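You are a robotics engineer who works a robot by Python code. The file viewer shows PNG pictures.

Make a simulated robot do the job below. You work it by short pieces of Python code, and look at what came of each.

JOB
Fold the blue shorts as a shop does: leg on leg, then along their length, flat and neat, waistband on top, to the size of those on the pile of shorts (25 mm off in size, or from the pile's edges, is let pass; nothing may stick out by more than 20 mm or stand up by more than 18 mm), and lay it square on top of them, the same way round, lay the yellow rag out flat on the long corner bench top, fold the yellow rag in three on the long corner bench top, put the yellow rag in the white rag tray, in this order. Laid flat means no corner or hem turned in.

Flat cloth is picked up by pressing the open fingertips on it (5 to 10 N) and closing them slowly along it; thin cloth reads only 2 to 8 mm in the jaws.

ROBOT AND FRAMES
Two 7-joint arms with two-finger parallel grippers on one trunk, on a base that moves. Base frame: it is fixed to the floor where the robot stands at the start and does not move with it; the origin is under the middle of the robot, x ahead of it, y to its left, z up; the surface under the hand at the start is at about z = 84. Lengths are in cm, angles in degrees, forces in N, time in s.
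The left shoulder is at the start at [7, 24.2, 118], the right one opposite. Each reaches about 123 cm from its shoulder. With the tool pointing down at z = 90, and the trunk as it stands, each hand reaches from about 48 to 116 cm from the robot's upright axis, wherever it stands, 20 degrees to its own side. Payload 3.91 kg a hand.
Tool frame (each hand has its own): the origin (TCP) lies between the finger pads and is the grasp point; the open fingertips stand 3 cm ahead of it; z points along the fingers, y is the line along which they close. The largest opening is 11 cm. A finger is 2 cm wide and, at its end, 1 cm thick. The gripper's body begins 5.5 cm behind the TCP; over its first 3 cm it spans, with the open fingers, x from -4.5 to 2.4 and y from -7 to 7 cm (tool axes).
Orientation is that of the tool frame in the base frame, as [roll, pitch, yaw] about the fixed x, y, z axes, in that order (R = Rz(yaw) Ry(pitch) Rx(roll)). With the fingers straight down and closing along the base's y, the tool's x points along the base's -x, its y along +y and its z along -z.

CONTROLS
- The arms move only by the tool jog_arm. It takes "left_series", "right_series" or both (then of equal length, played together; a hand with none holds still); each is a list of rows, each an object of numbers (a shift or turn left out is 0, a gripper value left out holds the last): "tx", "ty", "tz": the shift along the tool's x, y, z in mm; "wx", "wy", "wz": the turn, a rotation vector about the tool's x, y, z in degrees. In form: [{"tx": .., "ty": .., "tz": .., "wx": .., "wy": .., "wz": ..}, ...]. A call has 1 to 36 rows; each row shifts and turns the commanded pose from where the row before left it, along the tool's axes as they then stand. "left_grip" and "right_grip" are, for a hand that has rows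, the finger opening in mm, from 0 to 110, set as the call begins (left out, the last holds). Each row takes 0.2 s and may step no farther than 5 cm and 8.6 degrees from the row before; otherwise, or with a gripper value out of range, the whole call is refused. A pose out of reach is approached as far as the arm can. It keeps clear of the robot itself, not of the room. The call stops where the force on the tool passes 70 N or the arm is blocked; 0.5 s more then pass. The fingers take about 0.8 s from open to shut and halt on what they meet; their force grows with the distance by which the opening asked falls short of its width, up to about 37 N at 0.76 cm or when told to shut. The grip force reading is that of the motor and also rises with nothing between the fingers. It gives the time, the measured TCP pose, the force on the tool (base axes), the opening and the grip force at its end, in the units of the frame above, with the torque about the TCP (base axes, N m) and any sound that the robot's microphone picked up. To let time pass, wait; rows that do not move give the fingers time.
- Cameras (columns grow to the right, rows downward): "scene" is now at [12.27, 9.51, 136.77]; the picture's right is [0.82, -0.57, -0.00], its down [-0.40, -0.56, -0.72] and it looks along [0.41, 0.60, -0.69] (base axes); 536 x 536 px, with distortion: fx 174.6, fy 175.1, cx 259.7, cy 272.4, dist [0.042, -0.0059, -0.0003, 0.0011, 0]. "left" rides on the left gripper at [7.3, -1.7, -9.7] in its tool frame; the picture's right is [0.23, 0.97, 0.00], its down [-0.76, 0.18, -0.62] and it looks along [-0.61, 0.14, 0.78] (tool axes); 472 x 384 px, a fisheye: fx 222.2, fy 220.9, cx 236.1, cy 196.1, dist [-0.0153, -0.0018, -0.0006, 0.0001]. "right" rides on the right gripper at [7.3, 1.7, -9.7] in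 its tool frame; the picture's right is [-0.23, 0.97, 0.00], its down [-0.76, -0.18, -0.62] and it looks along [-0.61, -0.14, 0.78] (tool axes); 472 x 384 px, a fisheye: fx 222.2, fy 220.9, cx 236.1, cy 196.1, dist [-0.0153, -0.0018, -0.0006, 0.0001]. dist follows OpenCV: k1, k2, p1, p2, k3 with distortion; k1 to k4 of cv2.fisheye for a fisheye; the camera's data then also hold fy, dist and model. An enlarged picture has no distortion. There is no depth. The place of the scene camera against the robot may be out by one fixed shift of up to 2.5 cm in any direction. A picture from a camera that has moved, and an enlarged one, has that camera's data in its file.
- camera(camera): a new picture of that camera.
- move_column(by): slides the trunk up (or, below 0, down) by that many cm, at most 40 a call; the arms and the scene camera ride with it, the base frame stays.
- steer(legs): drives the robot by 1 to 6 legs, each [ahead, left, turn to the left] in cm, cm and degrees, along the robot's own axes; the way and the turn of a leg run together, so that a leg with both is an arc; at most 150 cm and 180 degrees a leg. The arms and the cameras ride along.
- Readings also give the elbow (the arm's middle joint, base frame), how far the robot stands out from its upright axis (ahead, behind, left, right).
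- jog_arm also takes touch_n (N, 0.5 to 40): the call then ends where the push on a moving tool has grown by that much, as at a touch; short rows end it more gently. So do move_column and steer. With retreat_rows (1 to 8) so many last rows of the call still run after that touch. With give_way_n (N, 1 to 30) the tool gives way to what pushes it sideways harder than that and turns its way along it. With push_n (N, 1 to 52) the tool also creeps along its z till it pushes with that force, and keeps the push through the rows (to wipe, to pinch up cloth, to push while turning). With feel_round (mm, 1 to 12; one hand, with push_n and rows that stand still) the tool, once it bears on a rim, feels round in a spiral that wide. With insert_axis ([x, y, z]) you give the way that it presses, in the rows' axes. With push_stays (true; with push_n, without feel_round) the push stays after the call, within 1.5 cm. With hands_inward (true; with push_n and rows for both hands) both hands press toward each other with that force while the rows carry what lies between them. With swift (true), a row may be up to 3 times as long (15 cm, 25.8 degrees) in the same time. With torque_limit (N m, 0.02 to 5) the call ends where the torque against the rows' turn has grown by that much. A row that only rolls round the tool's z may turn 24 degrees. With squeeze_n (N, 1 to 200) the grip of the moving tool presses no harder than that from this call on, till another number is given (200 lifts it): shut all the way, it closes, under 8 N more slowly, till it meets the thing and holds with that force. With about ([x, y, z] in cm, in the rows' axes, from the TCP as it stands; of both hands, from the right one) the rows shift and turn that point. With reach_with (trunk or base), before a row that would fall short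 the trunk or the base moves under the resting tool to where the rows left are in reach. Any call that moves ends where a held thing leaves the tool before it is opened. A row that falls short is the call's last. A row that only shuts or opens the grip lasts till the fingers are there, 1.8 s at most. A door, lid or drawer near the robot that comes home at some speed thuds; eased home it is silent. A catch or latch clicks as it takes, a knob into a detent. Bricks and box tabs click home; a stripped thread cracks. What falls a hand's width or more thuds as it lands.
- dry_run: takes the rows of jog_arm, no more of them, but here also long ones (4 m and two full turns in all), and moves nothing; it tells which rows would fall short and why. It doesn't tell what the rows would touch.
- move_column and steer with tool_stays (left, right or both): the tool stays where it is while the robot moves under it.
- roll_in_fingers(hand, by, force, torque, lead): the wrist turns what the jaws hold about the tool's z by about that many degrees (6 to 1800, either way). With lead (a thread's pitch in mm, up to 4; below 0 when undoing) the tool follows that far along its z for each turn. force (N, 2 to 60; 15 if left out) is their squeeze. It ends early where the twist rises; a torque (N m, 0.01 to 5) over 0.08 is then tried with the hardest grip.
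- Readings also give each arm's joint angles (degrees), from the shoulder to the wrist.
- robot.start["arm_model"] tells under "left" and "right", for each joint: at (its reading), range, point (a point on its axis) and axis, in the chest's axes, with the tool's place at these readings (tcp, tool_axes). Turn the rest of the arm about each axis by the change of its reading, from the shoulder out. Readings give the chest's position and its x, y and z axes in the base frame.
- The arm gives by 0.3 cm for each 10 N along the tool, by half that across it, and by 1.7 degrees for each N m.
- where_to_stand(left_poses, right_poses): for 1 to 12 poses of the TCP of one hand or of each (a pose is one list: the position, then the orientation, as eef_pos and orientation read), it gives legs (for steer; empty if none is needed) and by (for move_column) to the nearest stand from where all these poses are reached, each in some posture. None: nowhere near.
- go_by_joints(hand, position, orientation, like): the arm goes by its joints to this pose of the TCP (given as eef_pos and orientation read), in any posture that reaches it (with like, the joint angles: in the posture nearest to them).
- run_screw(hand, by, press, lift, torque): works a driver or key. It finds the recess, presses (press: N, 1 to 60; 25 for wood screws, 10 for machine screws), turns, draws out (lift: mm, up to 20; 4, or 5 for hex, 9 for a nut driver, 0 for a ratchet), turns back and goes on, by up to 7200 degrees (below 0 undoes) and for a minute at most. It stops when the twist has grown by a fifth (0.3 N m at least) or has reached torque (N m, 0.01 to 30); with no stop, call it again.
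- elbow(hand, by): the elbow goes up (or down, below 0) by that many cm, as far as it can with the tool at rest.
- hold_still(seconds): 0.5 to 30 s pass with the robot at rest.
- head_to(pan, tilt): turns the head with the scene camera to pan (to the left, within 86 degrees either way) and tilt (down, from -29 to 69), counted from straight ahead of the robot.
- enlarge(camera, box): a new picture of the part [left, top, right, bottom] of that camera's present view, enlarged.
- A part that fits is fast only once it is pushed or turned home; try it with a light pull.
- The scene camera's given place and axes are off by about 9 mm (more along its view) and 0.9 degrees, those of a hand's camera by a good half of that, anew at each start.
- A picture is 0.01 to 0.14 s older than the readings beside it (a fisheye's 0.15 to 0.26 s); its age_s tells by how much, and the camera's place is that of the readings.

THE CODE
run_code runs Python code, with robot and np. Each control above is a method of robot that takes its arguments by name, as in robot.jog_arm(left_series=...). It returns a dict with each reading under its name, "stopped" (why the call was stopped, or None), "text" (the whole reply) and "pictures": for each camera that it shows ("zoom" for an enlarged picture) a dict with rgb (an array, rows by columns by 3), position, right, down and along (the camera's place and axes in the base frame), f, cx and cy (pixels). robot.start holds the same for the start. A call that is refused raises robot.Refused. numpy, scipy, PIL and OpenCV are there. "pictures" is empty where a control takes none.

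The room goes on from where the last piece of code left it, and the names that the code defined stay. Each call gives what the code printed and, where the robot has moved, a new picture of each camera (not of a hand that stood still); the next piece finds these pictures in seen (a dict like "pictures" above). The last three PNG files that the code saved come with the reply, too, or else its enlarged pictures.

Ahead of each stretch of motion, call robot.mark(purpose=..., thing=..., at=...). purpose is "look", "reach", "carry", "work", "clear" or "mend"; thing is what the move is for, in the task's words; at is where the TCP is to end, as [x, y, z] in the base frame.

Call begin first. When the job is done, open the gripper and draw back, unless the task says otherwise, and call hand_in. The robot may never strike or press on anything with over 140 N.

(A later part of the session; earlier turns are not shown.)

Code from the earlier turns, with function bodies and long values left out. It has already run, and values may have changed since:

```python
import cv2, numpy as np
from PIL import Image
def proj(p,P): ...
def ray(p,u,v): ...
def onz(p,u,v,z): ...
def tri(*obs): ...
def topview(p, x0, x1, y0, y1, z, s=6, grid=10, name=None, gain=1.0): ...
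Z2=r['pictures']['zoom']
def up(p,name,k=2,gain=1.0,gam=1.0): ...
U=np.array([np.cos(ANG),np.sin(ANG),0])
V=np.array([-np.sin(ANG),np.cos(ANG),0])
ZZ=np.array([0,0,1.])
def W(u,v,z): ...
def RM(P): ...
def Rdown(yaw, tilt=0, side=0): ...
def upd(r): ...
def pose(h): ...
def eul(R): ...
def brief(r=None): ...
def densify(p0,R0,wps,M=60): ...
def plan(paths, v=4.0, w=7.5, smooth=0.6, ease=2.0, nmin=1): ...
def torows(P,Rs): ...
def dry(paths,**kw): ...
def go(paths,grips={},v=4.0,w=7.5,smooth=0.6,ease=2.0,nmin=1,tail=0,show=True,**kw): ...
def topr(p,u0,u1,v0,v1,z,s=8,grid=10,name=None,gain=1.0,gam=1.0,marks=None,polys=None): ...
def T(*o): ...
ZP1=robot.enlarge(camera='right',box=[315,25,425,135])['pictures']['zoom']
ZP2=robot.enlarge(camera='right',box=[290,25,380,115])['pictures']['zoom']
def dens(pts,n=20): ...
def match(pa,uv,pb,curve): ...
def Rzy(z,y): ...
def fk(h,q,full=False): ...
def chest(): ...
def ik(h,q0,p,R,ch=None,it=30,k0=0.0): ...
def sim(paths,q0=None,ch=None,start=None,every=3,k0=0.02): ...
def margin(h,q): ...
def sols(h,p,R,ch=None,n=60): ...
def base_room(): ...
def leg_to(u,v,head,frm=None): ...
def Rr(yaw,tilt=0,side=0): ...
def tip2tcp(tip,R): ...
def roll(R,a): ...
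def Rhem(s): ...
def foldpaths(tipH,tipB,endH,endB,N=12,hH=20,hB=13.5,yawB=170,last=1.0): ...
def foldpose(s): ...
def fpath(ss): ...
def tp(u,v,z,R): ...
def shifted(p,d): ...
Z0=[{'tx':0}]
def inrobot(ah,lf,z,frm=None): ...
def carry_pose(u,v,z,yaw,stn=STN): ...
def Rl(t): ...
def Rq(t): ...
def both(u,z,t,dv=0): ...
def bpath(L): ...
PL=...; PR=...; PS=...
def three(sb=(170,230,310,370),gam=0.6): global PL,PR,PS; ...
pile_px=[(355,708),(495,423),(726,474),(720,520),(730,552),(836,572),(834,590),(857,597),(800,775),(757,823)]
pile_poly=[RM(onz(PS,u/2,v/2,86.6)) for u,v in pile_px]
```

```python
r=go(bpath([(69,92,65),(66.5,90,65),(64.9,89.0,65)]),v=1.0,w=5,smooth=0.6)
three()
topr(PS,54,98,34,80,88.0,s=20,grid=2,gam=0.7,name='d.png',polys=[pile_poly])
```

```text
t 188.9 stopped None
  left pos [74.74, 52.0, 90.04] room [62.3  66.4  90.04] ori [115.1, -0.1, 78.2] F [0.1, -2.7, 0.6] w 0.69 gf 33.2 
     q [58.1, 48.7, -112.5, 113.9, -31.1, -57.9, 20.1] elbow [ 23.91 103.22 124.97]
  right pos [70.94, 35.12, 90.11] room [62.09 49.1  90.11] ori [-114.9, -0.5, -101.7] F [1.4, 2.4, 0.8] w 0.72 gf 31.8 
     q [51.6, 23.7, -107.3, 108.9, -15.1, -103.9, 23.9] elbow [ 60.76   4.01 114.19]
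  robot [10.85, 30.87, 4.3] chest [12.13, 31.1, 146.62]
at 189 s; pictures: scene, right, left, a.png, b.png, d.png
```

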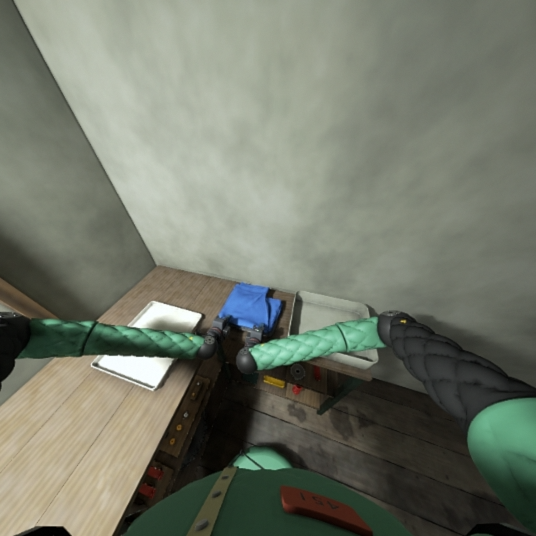

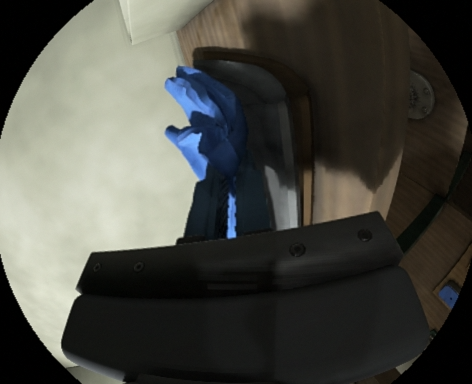

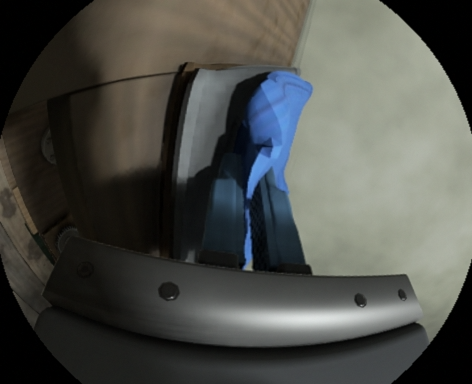

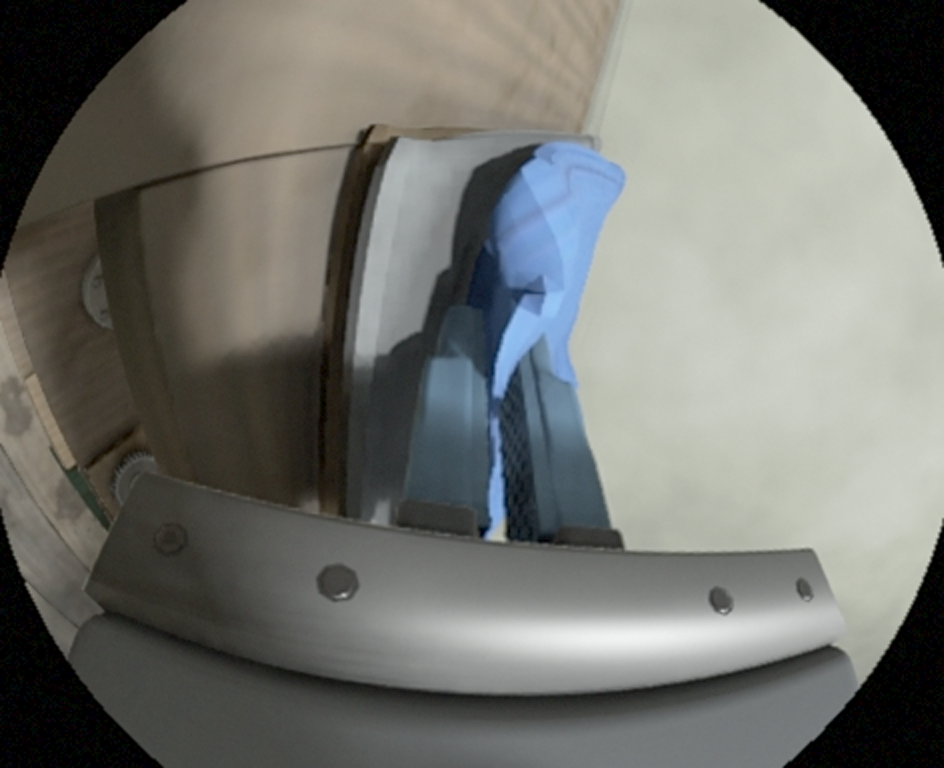

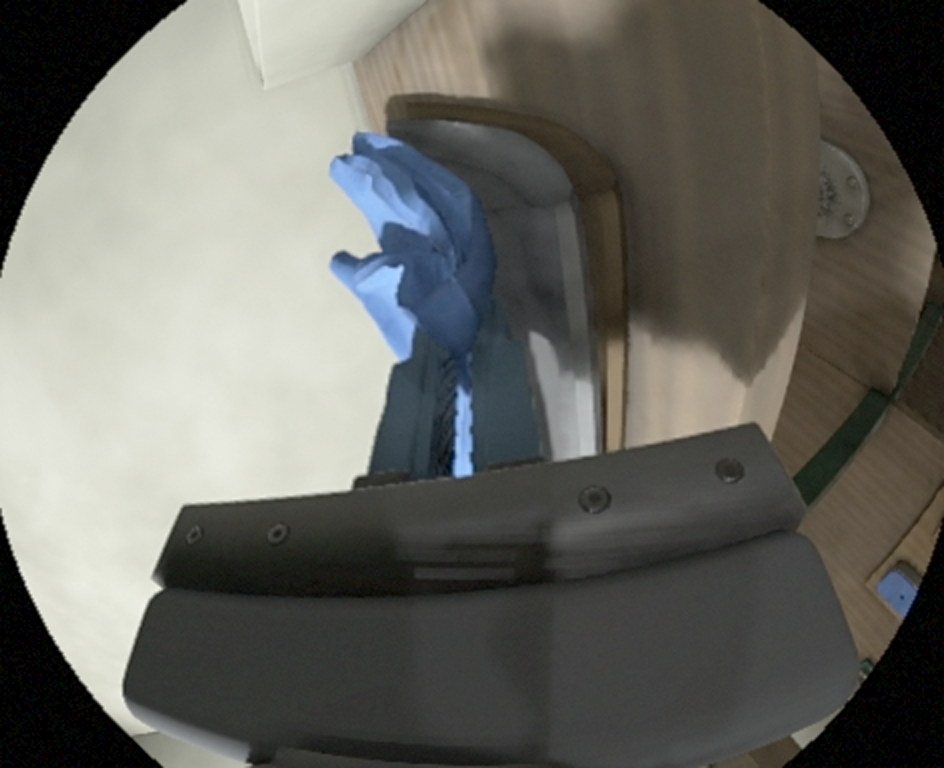

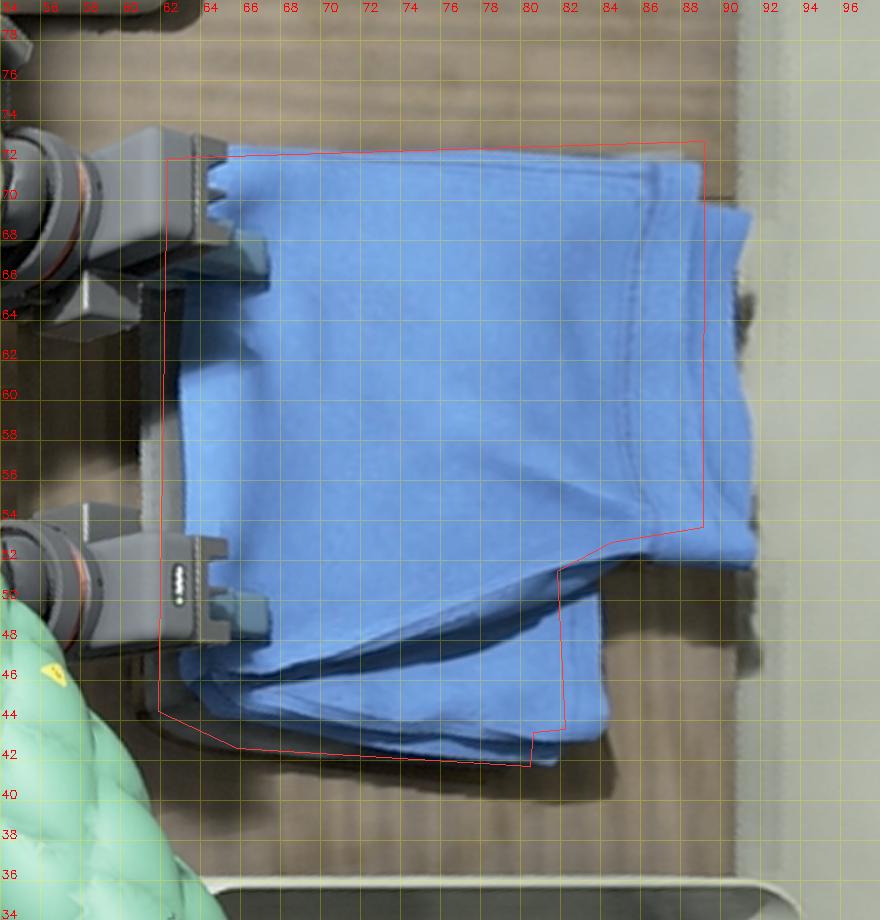

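```python
vL,vR=66.3,49.35
r=go(bpath([(64.2,88.9,66)]),v=0.5,w=5,ease=1,show=False)
robot.mark(purpose='clear',thing='blue shorts',at=[float(x) for x in W(52,66.3,101)])
r=upd(robot.jog_arm(left_series=Z0*2,right_series=Z0*2,left_grip=22,right_grip=22));brief(r)
r=go(bpath([(61.5,88.9,68),(58.5,89.2,68)]),v=0.9,w=5,ease=1)
three()
topr(PS,54,98,34,80,88.0,s=20,grid=2,gam=0.7,name='d.png',polys=[pile_poly])
```

```text
t 190.8 stopped None
  left pos [73.84, 52.13, 90.31] room [61.39 66.34 90.31] ori [113.8, 0.2, 77.9] F [0.6, 1.0, 3.0] w 2.15 gf 0.0 
     q [57.5, 49.0, -112.8, 114.2, -33.6, -58.6, 21.4] elbow [ 23.56 103.41 125.52]
  right pos [70.36, 35.5, 90.25] room [61.44 49.35 90.25] ori [-114.1, 0.2, -102.4] F [0.0, -1.0, -0.4] w 2.24 gf 0.4 
     q [51.0, 23.2, -107.4, 108.7, -16.2, -104.7, 24.6] elbow [ 60.26   4.59 113.83]
  robot [10.85, 30.87, 4.3] chest [12.11, 30.99, 146.96]
t 192.8 stopped None
  left pos [68.28, 53.44, 90.28] room [55.68 66.47 90.28] ori [112.2, -0.1, 78.0] F [-0.5, -0.3, 0.3] w 2.19 gf 0.0 
     q [54.5, 52.3, -113.9, 118.5, -39.6, -62.0, 22.2] elbow [ 20.2  104.53 125.02]
  right pos [64.78, 36.79, 90.49] room [55.72 49.45 90.49] ori [-111.8, 0.2, -101.9] F [-0.5, 0.0, 0.3] w 2.24 gf 0.1 
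     q [49.4, 20.9, -110.5, 111.0, -20.1, -111.2, 25.3] elbow [ 59.28   6.53 112.32]
  robot [10.85, 30.87, 4.3] chest [12.0, 31.09, 146.87]
at 193 s; pictures: scene, right, left, a.png, b.png, d.png
```

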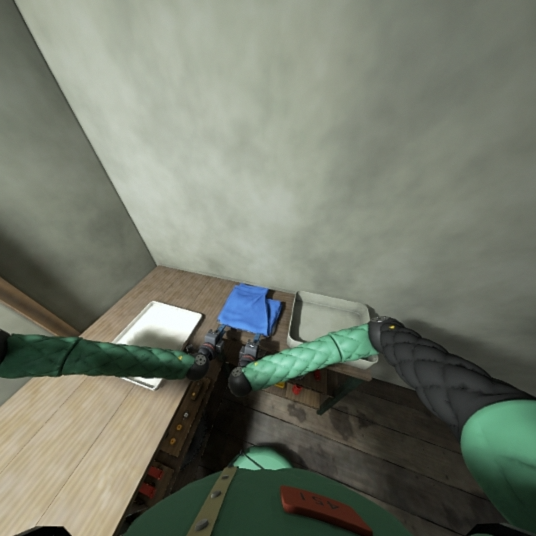

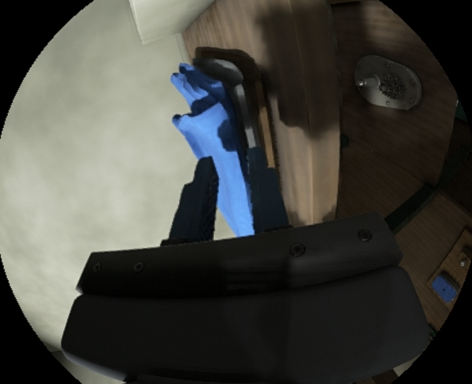

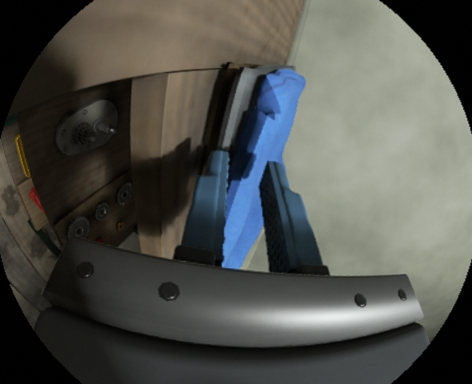

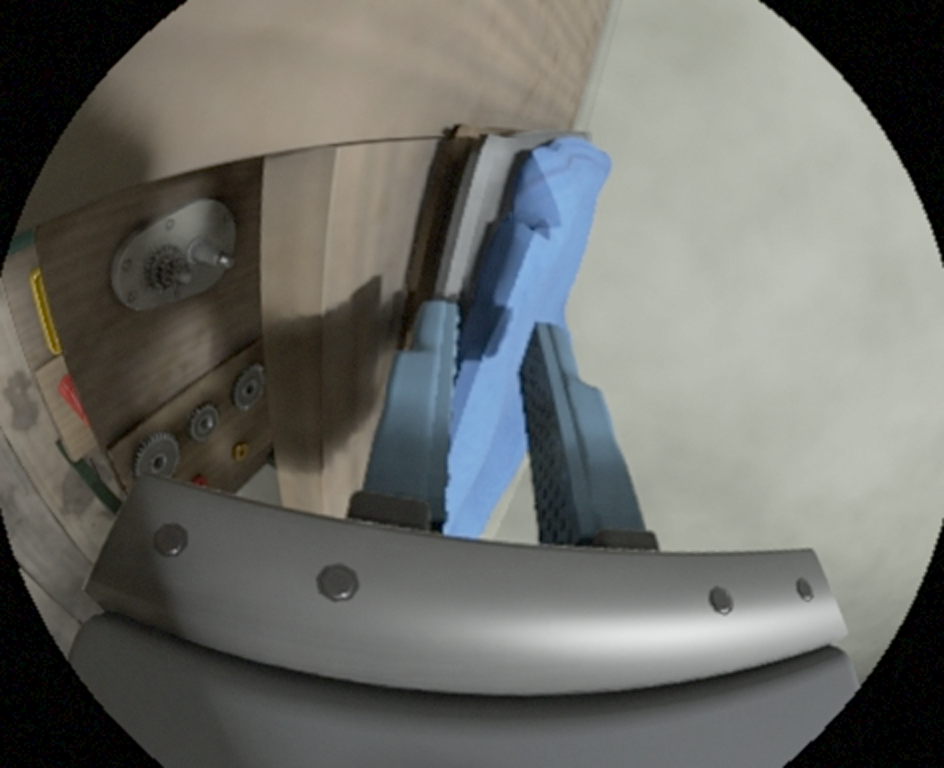

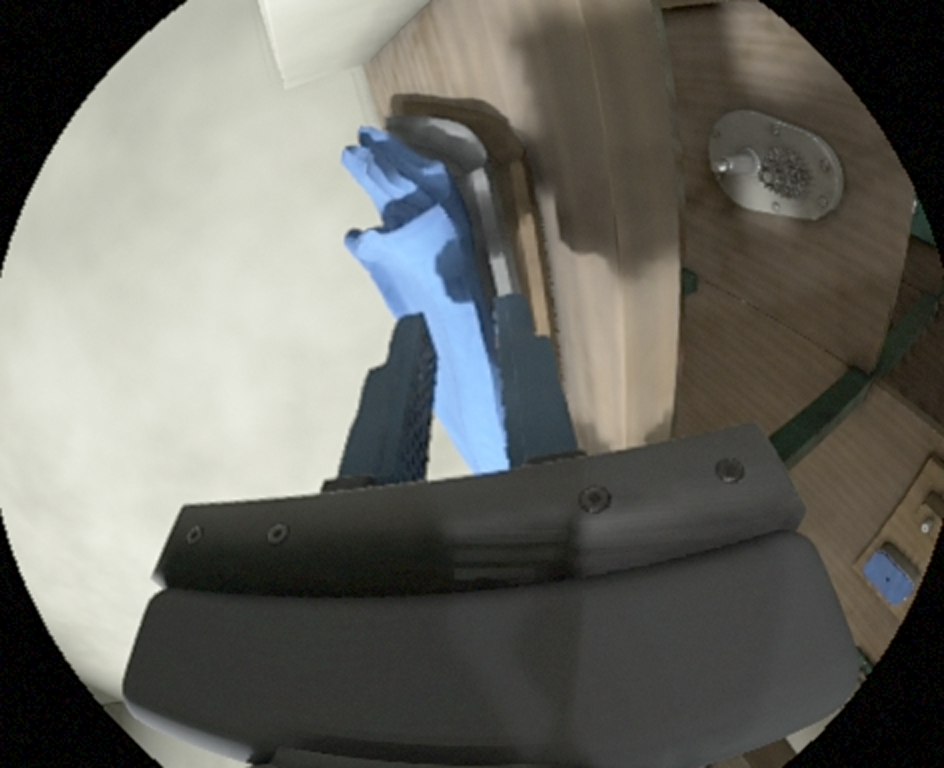

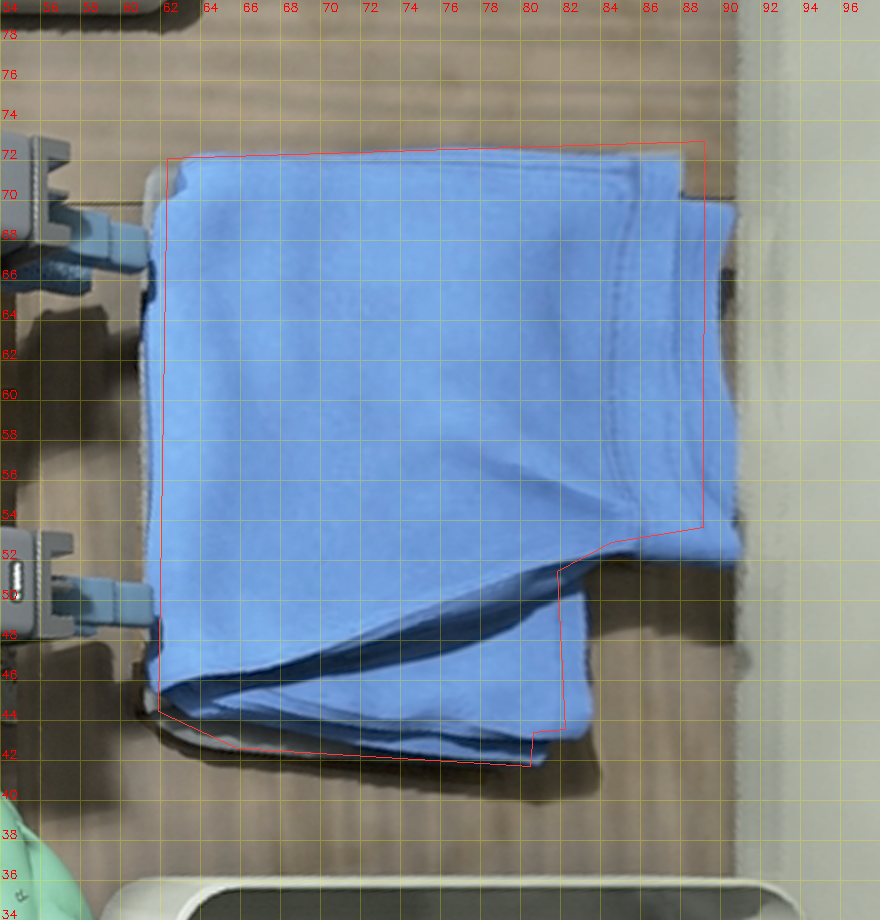

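```python
ZR=robot.enlarge(camera='right',box=[155,40,275,160])['pictures']['zoom'];up(ZR,'b.png',gam=0.7)
ZL=robot.enlarge(camera='left',box=[205,55,325,175])['pictures']['zoom'];up(ZL,'a.png',gam=0.7)
ZS=robot.enlarge(camera='scene',box=[212,272,290,350])['pictures']['zoom'];up(ZS,'c.png',gam=0.7)
print(RM(ZR['position']),RM(ZL['position']),RM(ZS['position']))
```

```text
[46.13 42.12 92.43] [45.97 73.85 92.35] [ 20.95  37.54 165.88]
at 193 s; pictures: b.png, a.png, c.png
```

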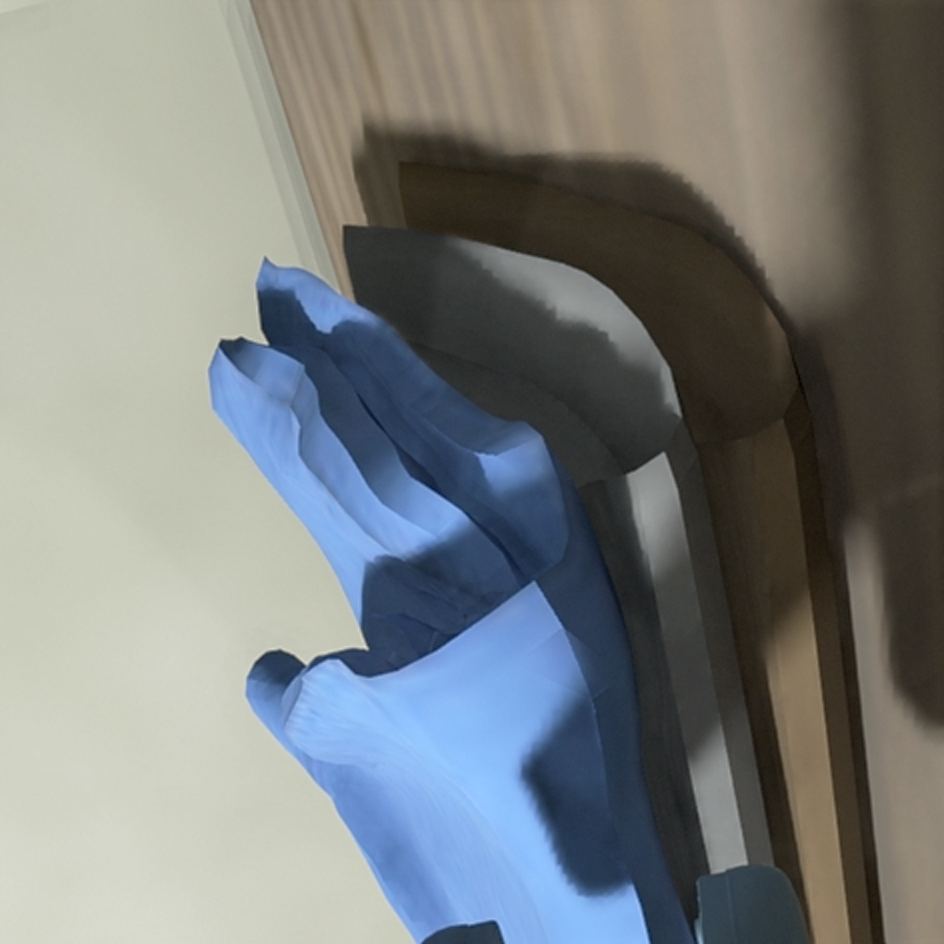

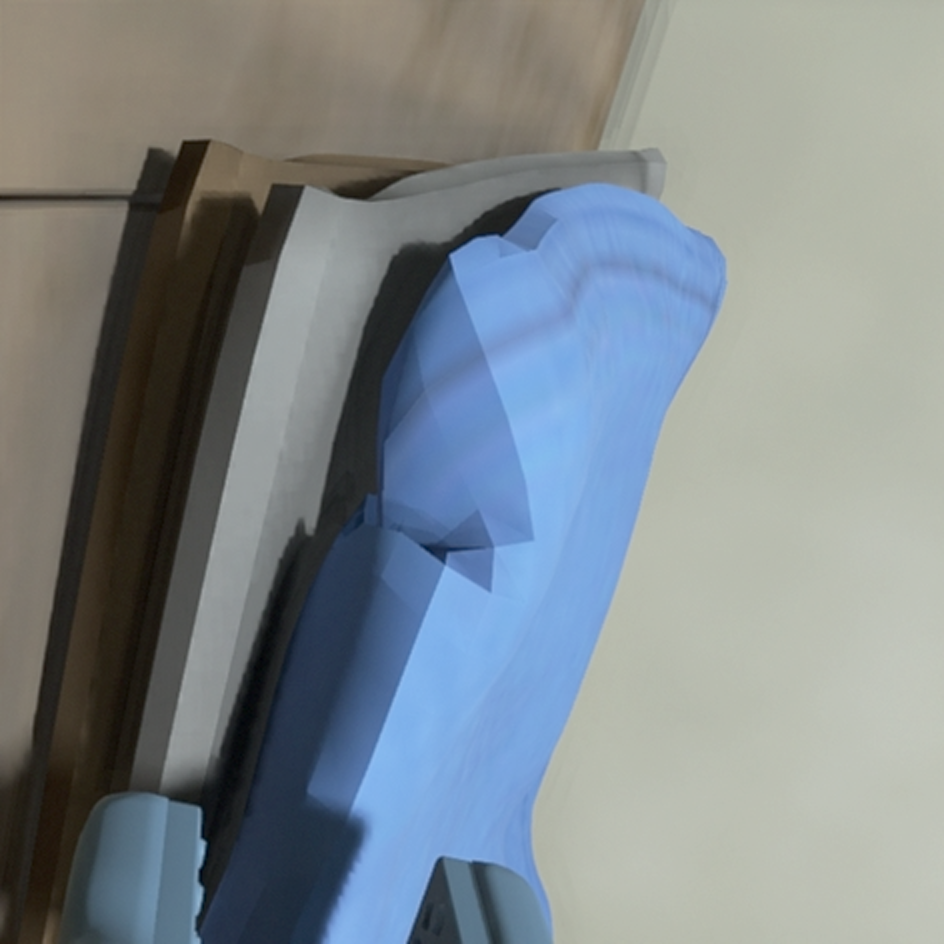

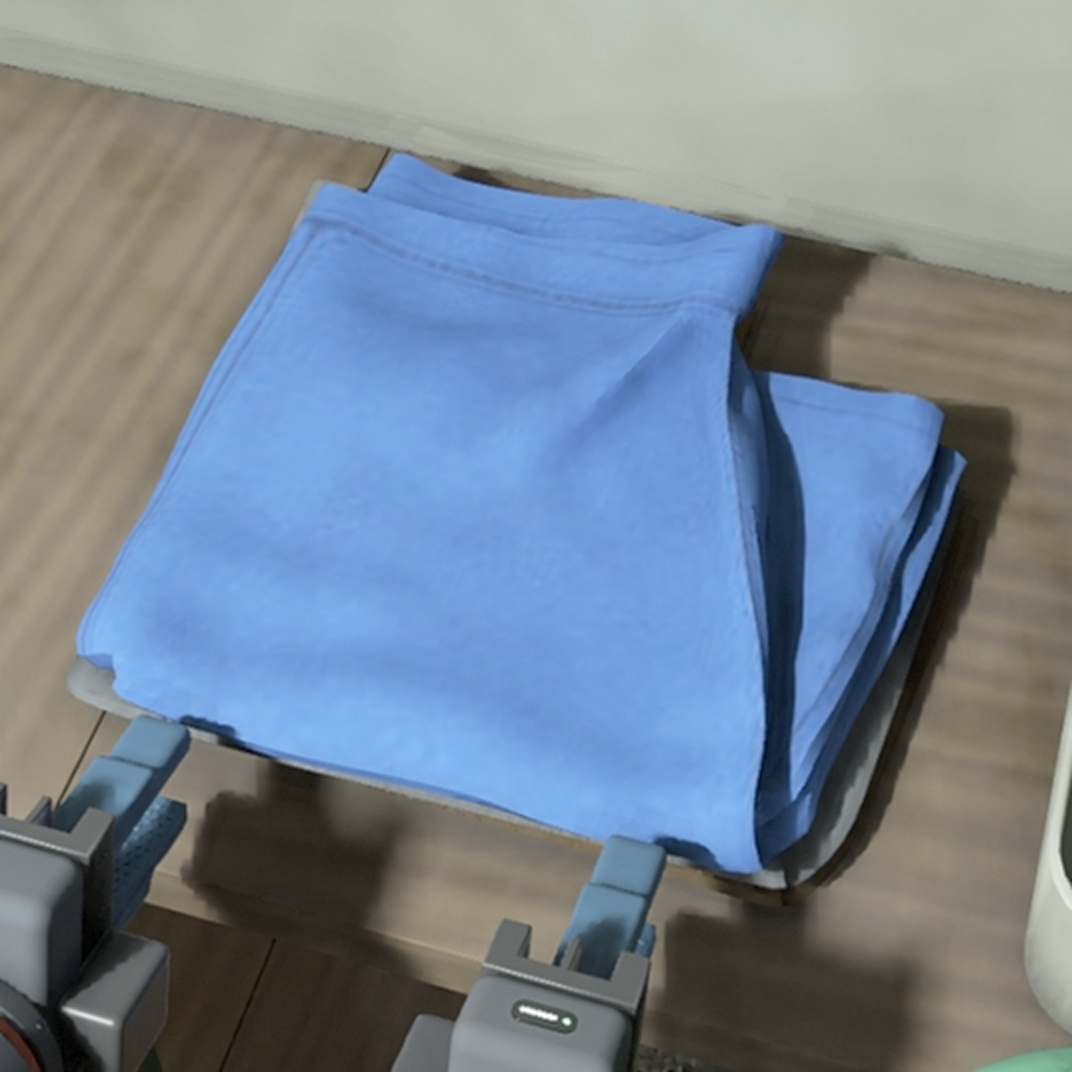

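```python
print('grey leg corner',T((ZR,344/2,226/2),(ZP2,123/2,751/2),(ZP1,93/2,851/2)))
print('grey near-right top',T((ZR,667/2,452/2),(ZP2,174/2,392/2),(ZP1,153/2,600/2)))
print('grey near-left top',T((ZL,303/2,187/2),(ZP2,676/2,243/2),(ZP1,551/2,481/2)))
print('grey far-left',T((ZL,658/2,150/2),(ZP2,578/2,766/2),(ZP1,402/2,862/2)))
print('grey waist right',T((ZP2,292/2,832/2),(ZP1,205/2,901/2),(Z2,190,453)))
def ontop(p,u,v,z): return RM(onz(p,u,v,z))
print('scene: grey near-left',ontop(ZS,68/2,687/2,86.3),'near-right',ontop(ZS,783/2,884/2,86.2),'far-left',ontop(ZS,318/2,181/2,86.3))
pL,RL=pose('left');pR,RR=pose('right')
for nm,p,R,s in(('L',pL,RL,1),('R',pR,RR,-1)):
    print(nm,[ (proj(ZS,p+R@np.array([dx,s*2.1,3]))*2).round() for dx in(1,-1)])
```

```text
grey leg corner (array([80.39, 41.66, 85.65]), [0.3, 0.16, 0.15])
grey near-right top (array([61.86, 44.86, 86.38]), [0.11, 0.08, 0.05])
grey near-left top (array([62.03, 72.19, 86.46]), [0.49, 0.3, 0.18])
grey far-left (array([88.72, 72.99, 86.28]), [0.76, 0.42, 0.35])
grey waist right (array([88.37, 53.42, 86.  ]), [0.12, 0.13, 0.05])
scene: grey near-left [62.49 72.22 86.3 ] near-right [62.37 44.6  86.2 ] far-left [89.44 73.05 86.3 ]
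L [array([128., 724.]), array([181., 738.])]
R [array([653., 862.]), array([596., 846.])]
at 193 s; pictures: none, as the robot has not moved
```

```python
ZSc=shifted(ZS,W(-0.55,0.1,0))
def TT(nm,*o): print(nm,T(*[(p,u/2,v/2) for p,u,v in o]))
TT('lower leg corner',(ZR,266,257),(ZSc,965,460))
TT('upper leg corner',(ZR,222,342),(ZSc,942,412))
TT('upper leg top',(ZR,209,375),(ZSc,925,400))
TT('waist corner',(ZR,262,655),(ZSc,782,235))
TT('waist corner top',(ZR,247,688),(ZSc,765,226))
TT('hip top',(ZR,285,725),(ZSc,700,315))
TT('hip edge',(ZR,335,660),(ZSc,730,380))
TT('fold right',(ZR,537,582),(ZSc,760,868))
TT('fold left',(ZL,452,255),(ZSc,80,650))
TT('fold left top',(ZL,533,540),(ZSc,125,665))
TT('waist left',(ZL,722,255),(ZSc,328,184))
# silhouette heights along rays
for nm,p,pts in (('R',ZR,[(335,797),(380,870),(420,940)]),('L',ZL,[(668,405),(625,555),(585,680),(535,800)])):
    for uv in pts:
        d=ray(p,uv[0]/2,uv[1]/2);o=p['position']
        print(nm,uv,[RM(o+d*(uu-o@U)/(d@U))[1:].round(1).tolist() for uu in(66,72,78,84,88)])
```

```text
lower leg corner (array([80.68, 41.97, 87.57]), [0.09, 0.09])
upper leg corner (array([81.62, 43.22, 89.05]), [0.1, 0.1])
upper leg top (array([81.57, 43.85, 89.61]), [0.0, 0.0])
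waist corner (array([87.66, 51.26, 90.68]), [0.01, 0.01])
waist corner top (array([87.22, 51.91, 91.49]), [0.02, 0.02])
hip top (array([82.36, 52.69, 91.03]), [0.7, 0.7])
hip edge (array([80.82, 51.07, 89.25]), [0.61, 0.61])
fold right (array([60.88, 45.49, 88.63]), [0.11, 0.11])
fold left (array([62.6 , 72.08, 88.25]), [0.32, 0.32])
fold left top (array([61.6 , 69.64, 90.14]), [0.54, 0.54])
waist left (array([86.42, 71.68, 89.29]), [0.32, 0.32])
R (335, 797) [[48.8, 91.4], [50.8, 91.1], [52.8, 90.7], [54.8, 90.4], [56.2, 90.2]]
R (380, 870) [[50.2, 91.1], [52.6, 90.7], [55.0, 90.4], [57.5, 90.0], [59.1, 89.7]]
R (420, 940) [[51.6, 90.9], [54.5, 90.5], [57.3, 90.0], [60.2, 89.6], [62.1, 89.3]]
L (668, 405) [[71.2, 91.0], [70.4, 90.5], [69.6, 90.1], [68.8, 89.7], [68.3, 89.4]]
L (625, 555) [[69.3, 91.2], [67.9, 90.8], [66.6, 90.5], [65.2, 90.1], [64.3, 89.9]]
L (585, 680) [[67.5, 91.3], [65.6, 91.0], [63.7, 90.7], [61.8, 90.4], [60.5, 90.1]]
L (535, 800) [[65.5, 91.3], [63.0, 91.0], [60.5, 90.6], [58.0, 90.3], [56.3, 90.1]]
at 193 s; pictures: none, as the robot has not moved
```

```python
robot.mark(purpose='reach',thing='blue shorts (raised waistband corner)',at=[float(x) for x in W(86,53,94)])
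wp=[tp(57,66.5,95,Rl(55)),tp(68,61,103,Rr(-40,12,20)),tp(82,55,101,Rr(0,15))]
d=dry({'left':wp},v=3.5,w=8)
if 'every row' in d['text']:
    r=go({'left':wp},grips={'left':0},v=3.5,w=8)
    PL=robot.camera(camera='left')['pictures']['left']
    ZL=robot.enlarge(camera='left',box=[130,30,330,230])['pictures']['zoom'];up(ZL,'a.png',gam=0.7)
    topr(PL,54,98,34,80,89.0,s=20,grid=2,gam=0.7,name='b.png')
```

```text
17 rows: every row is in reach
t 196.7 stopped None
  left pos [90.53, 36.64, 103.72] room [ 80.93  54.66 103.72] ori [179.7, 15.0, 167.6] F [0.3, 0.8, -0.1] w 0.0 gf 28.4 
     q [65.9, 28.0, -84.1, 96.8, 55.6, -77.9, 53.6] elbow [ 41.78  91.48 126.69]
  right pos [64.77, 36.7, 90.47] room [55.72 49.36 90.47] ori [-111.6, 0.2, -101.8] F [-0.6, -0.6, -0.1] w 2.24 gf 0.1 
     q [49.4, 20.8, -110.5, 111.2, -20.2, -111.6, 25.1] elbow [ 59.03   6.32 112.35]
  robot [10.85, 30.87, 4.3] chest [12.42, 30.81, 146.73]
at 197 s; pictures: scene, left, a.png, b.png
```

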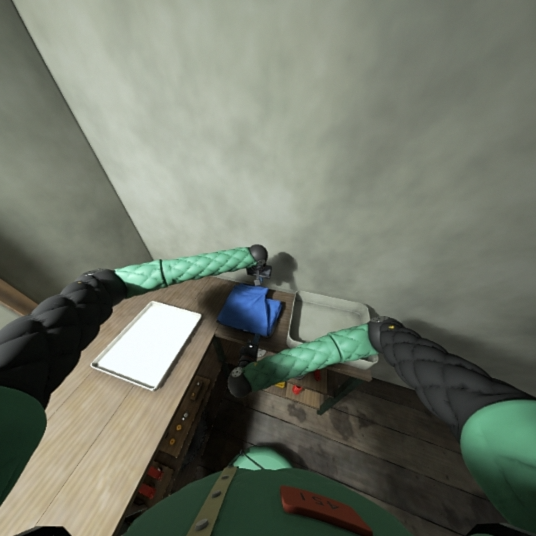

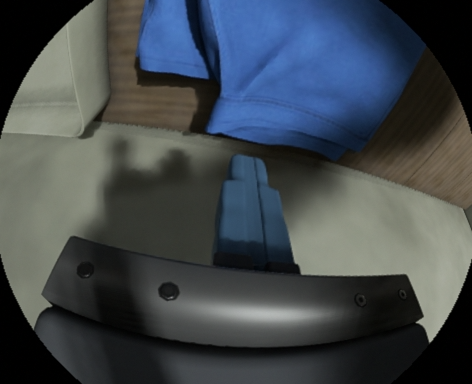

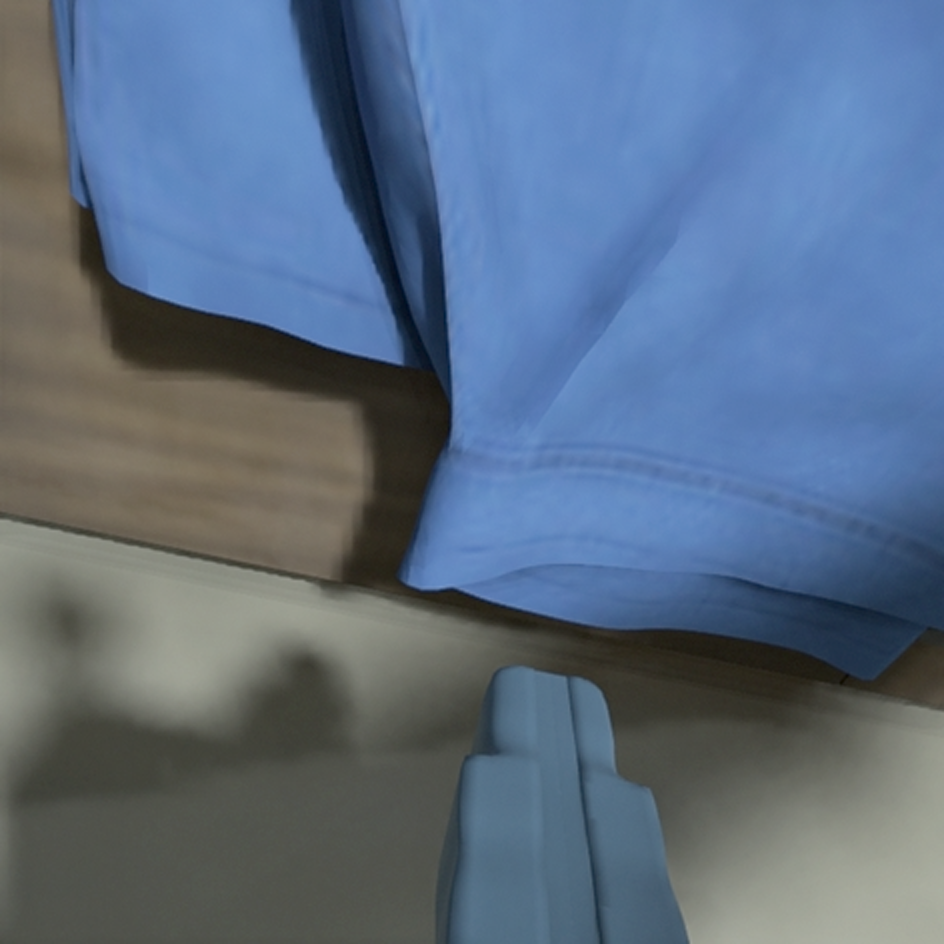

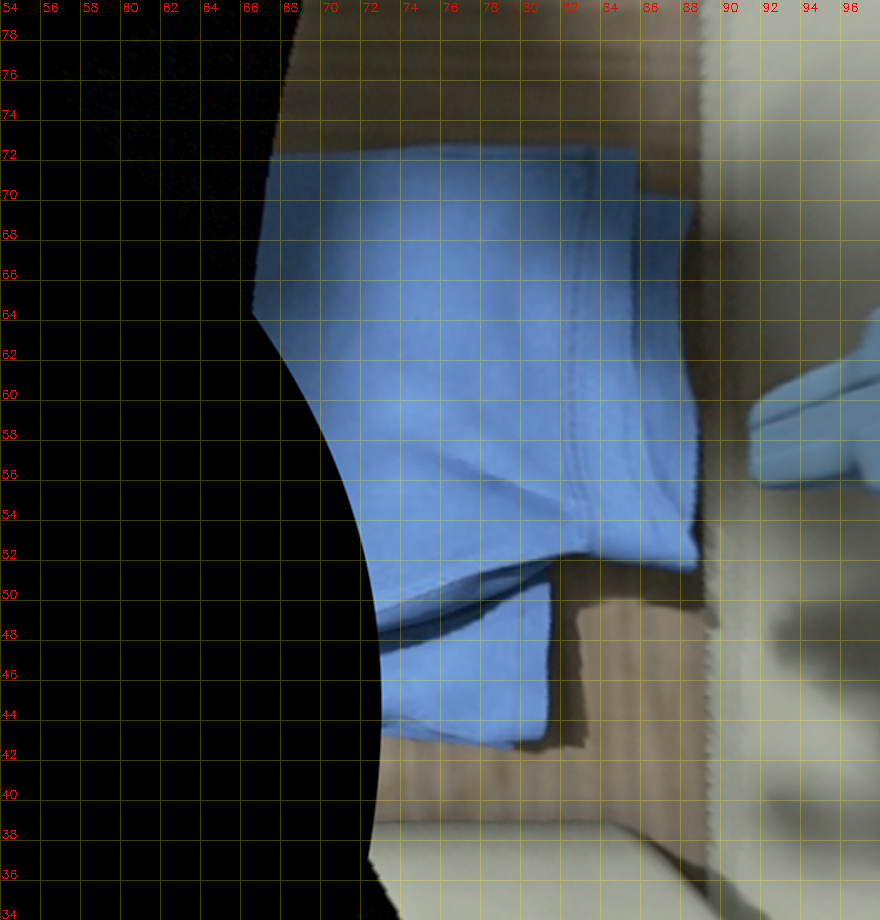

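```python
from scipy.ndimage import gaussian_filter,uniform_filter
def rect(p,u0,u1,v0,v1,z,s):
    us=np.arange(u0,u1,1/s);vs=np.arange(v1,v0,-1/s);UU,VV=np.meshgrid(us,vs)
    uv=proj(p,UU[...,None]*U+VV[...,None]*V+z*ZZ).astype(np.float32)
    g=p['rgb'].astype(np.float32).mean(2)
    return cv2.remap(g,uv[...,0],uv[...,1],cv2.INTER_LINEAR,borderValue=np.nan)
def sweep(A,B,box,zs,s=10,win=25,hp=6,lp=1.0):
    C=[]
    for z in zs:
        ims=[]
        for p in (A,B):
            g=rect(p,*box,z,s);m=np.isnan(g);g=np.log(np.where(m,np.nanmean(g),g)+5)
            g=gaussian_filter(g,lp)-gaussian_filter(g,hp);g=np.clip(g,-0.02,0.02);g[m]=0;ims.append(g)
        a,b=ims;C.append(uniform_filter(a*b,win)/np.sqrt(uniform_filter(a*a,win)*uniform_filter(b*b,win)+1e-12))
    C=np.array(C);return np.asarray(zs)[C.argmax(0)],C.max(0)
def showh(H,Q,box,s=10,step=2):
    u0,u1,v0,v1=box
    print('v\\u ',' '.join('%5d'%u for u in np.arange(u0+2,u1-1,step)))
    for v in np.arange(v1-2,v0+1,-step):
        print('%3d '%v,' '.join(('%5.1f'%H[int((v1-v)*s),int((u-u0)*s)] if Q[int((v1-v)*s),int((u-u0)*s)]>0.45 else '    .') for u in np.arange(u0+2,u1-1,step)))
ZLw=robot.enlarge(camera='left',box=[170,0,400,170])['pictures']['zoom']
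box=(66,92,40,76)
H,Q=sweep(ZSc,ZLw,box,np.arange(85.5,93,0.1),win=35);showh(H,Q,box)
Image.fromarray(np.hstack([topr(p,60,94,38,76,89.5,s=16,grid=2,gam=0.8) for p in (ZSc,ZLw)])).save('a.png')
print(RM(ZLw['position']))
```

```text
v\u     68    70    72    74    76    78    80    82    84    86    88    90
 74      .  90.2  90.2  90.3  90.4     .     .     .     .  92.4  91.8  92.6
 72   90.2  90.2  90.0  90.0  92.9  92.8  92.7  92.8  92.9  92.5  91.9  92.6
 70   90.6  90.2  90.1  90.0  89.9  90.7  91.4  91.6     .  92.1  90.4     .
 68      .  87.7  92.1  92.2  92.2  91.4  91.5  91.7  92.1  92.1     .     .
 66      .     .     .     .     .  91.3  91.3  91.3  92.0  91.7     .     .
 64      .     .     .  90.7     .  91.2  91.0  91.1  91.8  91.3  89.7  91.8
 62      .     .     .     .     .  91.0  90.9  91.0  91.7  91.8  89.7  87.7
 60      .     .  90.2  90.2  87.3  91.1  90.9  91.0  91.4  91.0  85.9  87.6
 58      .     .  91.8  90.3  89.5  89.5  90.9  90.9  91.3  91.1     .     .
 56      .     .     .     .  89.4  89.2  89.8  91.0  91.3  91.1     .     .
 54      .     .  91.5     .     .  89.4  89.7  89.9  91.1  88.6  87.3  90.8
 52      .     .     .  92.9  86.2     .     .  87.8  89.4  89.9  90.3  90.5
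 50   85.6  88.9  87.1  88.4  87.9     .     .     .     .     .  92.9  88.4
 48   86.5  87.3  87.0  86.8  86.5  85.5  90.2  89.9     .     .  92.9  90.9
 46      .  87.6  87.0  86.5  86.2  85.5  85.5     .     .     .  86.4  85.8
 44      .     .  85.5  85.5  86.1  85.5  85.5     .     .     .  86.0  86.6
 42      .     .     .     .     .     .     .     .     .     .     .     .
[ 71.44  52.96 111.3 ]
at 197 s; pictures: a.png
```

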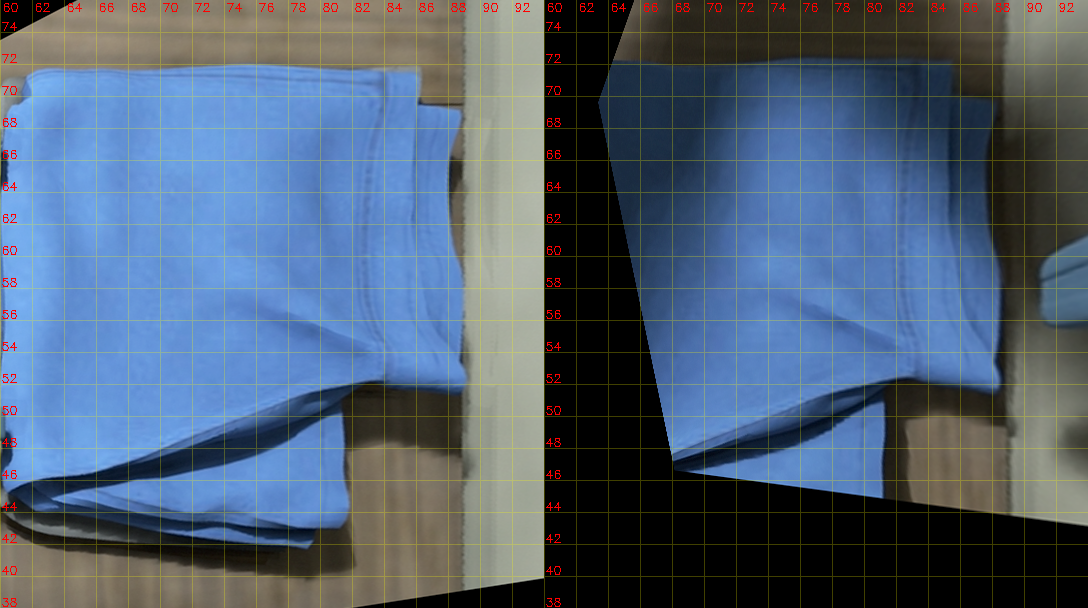

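```python
robot.mark(purpose='work',thing='blue shorts (pat the waistband corner flat)',at=[float(x) for x in W(85.5,53.4,90)])
Rp=Rr(0,8)
ZR0=ZR
r=go({'left':[tp(85.8,53.3,93,Rp)]},v=2.5,show=False)
r=go({'left':[tp(86.0,53.3,85.8,Rp)]},v=0.5,ease=0,touch_n=6)
ZR1=robot.enlarge(camera='right',box=[155,40,275,160])['pictures']['zoom']
r=upd(robot.hold_still(seconds=1.0))
p,R=pose('left')
r=go({'left':[(p+ZZ*8,R)]},v=2.0)
ZR2=robot.enlarge(camera='right',box=[155,40,275,160])['pictures']['zoom']
ims=[cv2.resize((255*(z['rgb']/255.)**0.7).astype(np.uint8)[100:472,80:340],None,fx=1.8,fy=1.8,interpolation=cv2.INTER_CUBIC) for z in (ZR0,ZR1,ZR2)]
Image.fromarray(np.hstack(ims)).save('a.png')
ZS=robot.enlarge(camera='scene',box=[212,272,290,350])['pictures']['zoom'];up(ZS,'c.png',gam=0.7)
```

```text
t 201.4 stopped stopped in row 13 (left hand): the force on the tool changed by as much as was asked; the commanded pose now lies on the row's line, as far along as the tool got
  left pos [94.75, 34.21, 90.87] room [85.57 53.16 90.87] ori [179.9, 8.0, 167.7] F [-1.3, -0.3, 3.3] w 0.0 gf 28.2 
     q [60.9, 19.2, -85.6, 77.4, 57.9, -73.1, 44.6] elbow [ 44.41  84.06 121.68]
  right pos [64.93, 36.74, 90.34] room [55.87 49.44 90.34] ori [-111.7, 0.1, -101.9] F [0.0, 0.2, -0.2] w 2.24 gf 0.0 
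     q [49.4, 20.8, -110.5, 111.1, -20.2, -111.5, 25.2] elbow [ 59.03   6.32 112.35]
  robot [10.85, 30.87, 4.3] chest [12.36, 30.78, 146.98]
t 204.2 stopped None
  left pos [94.84, 34.27, 98.9] room [85.64 53.24 98.9 ] ori [-180.0, 8.1, 167.8] F [-0.2, 0.2, -0.7] w 0.0 gf 27.8 
     q [64.6, 21.3, -83.6, 83.5, 60.5, -78.5, 46.5] elbow [ 44.81  86.14 124.79]
  right pos [64.9, 36.74, 90.36] room [55.84 49.43 90.36] ori [-111.7, 0.1, -101.9] F [0.6, 0.2, 0.1] w 2.24 gf 0.1 
     q [49.4, 20.8, -110.5, 111.3, -20.2, -111.6, 25.1] elbow [ 59.03   6.32 112.35]
  robot [10.85, 30.87, 4.3] chest [12.36, 30.94, 146.69]
at 204 s; pictures: scene, left, a.png, c.png
```

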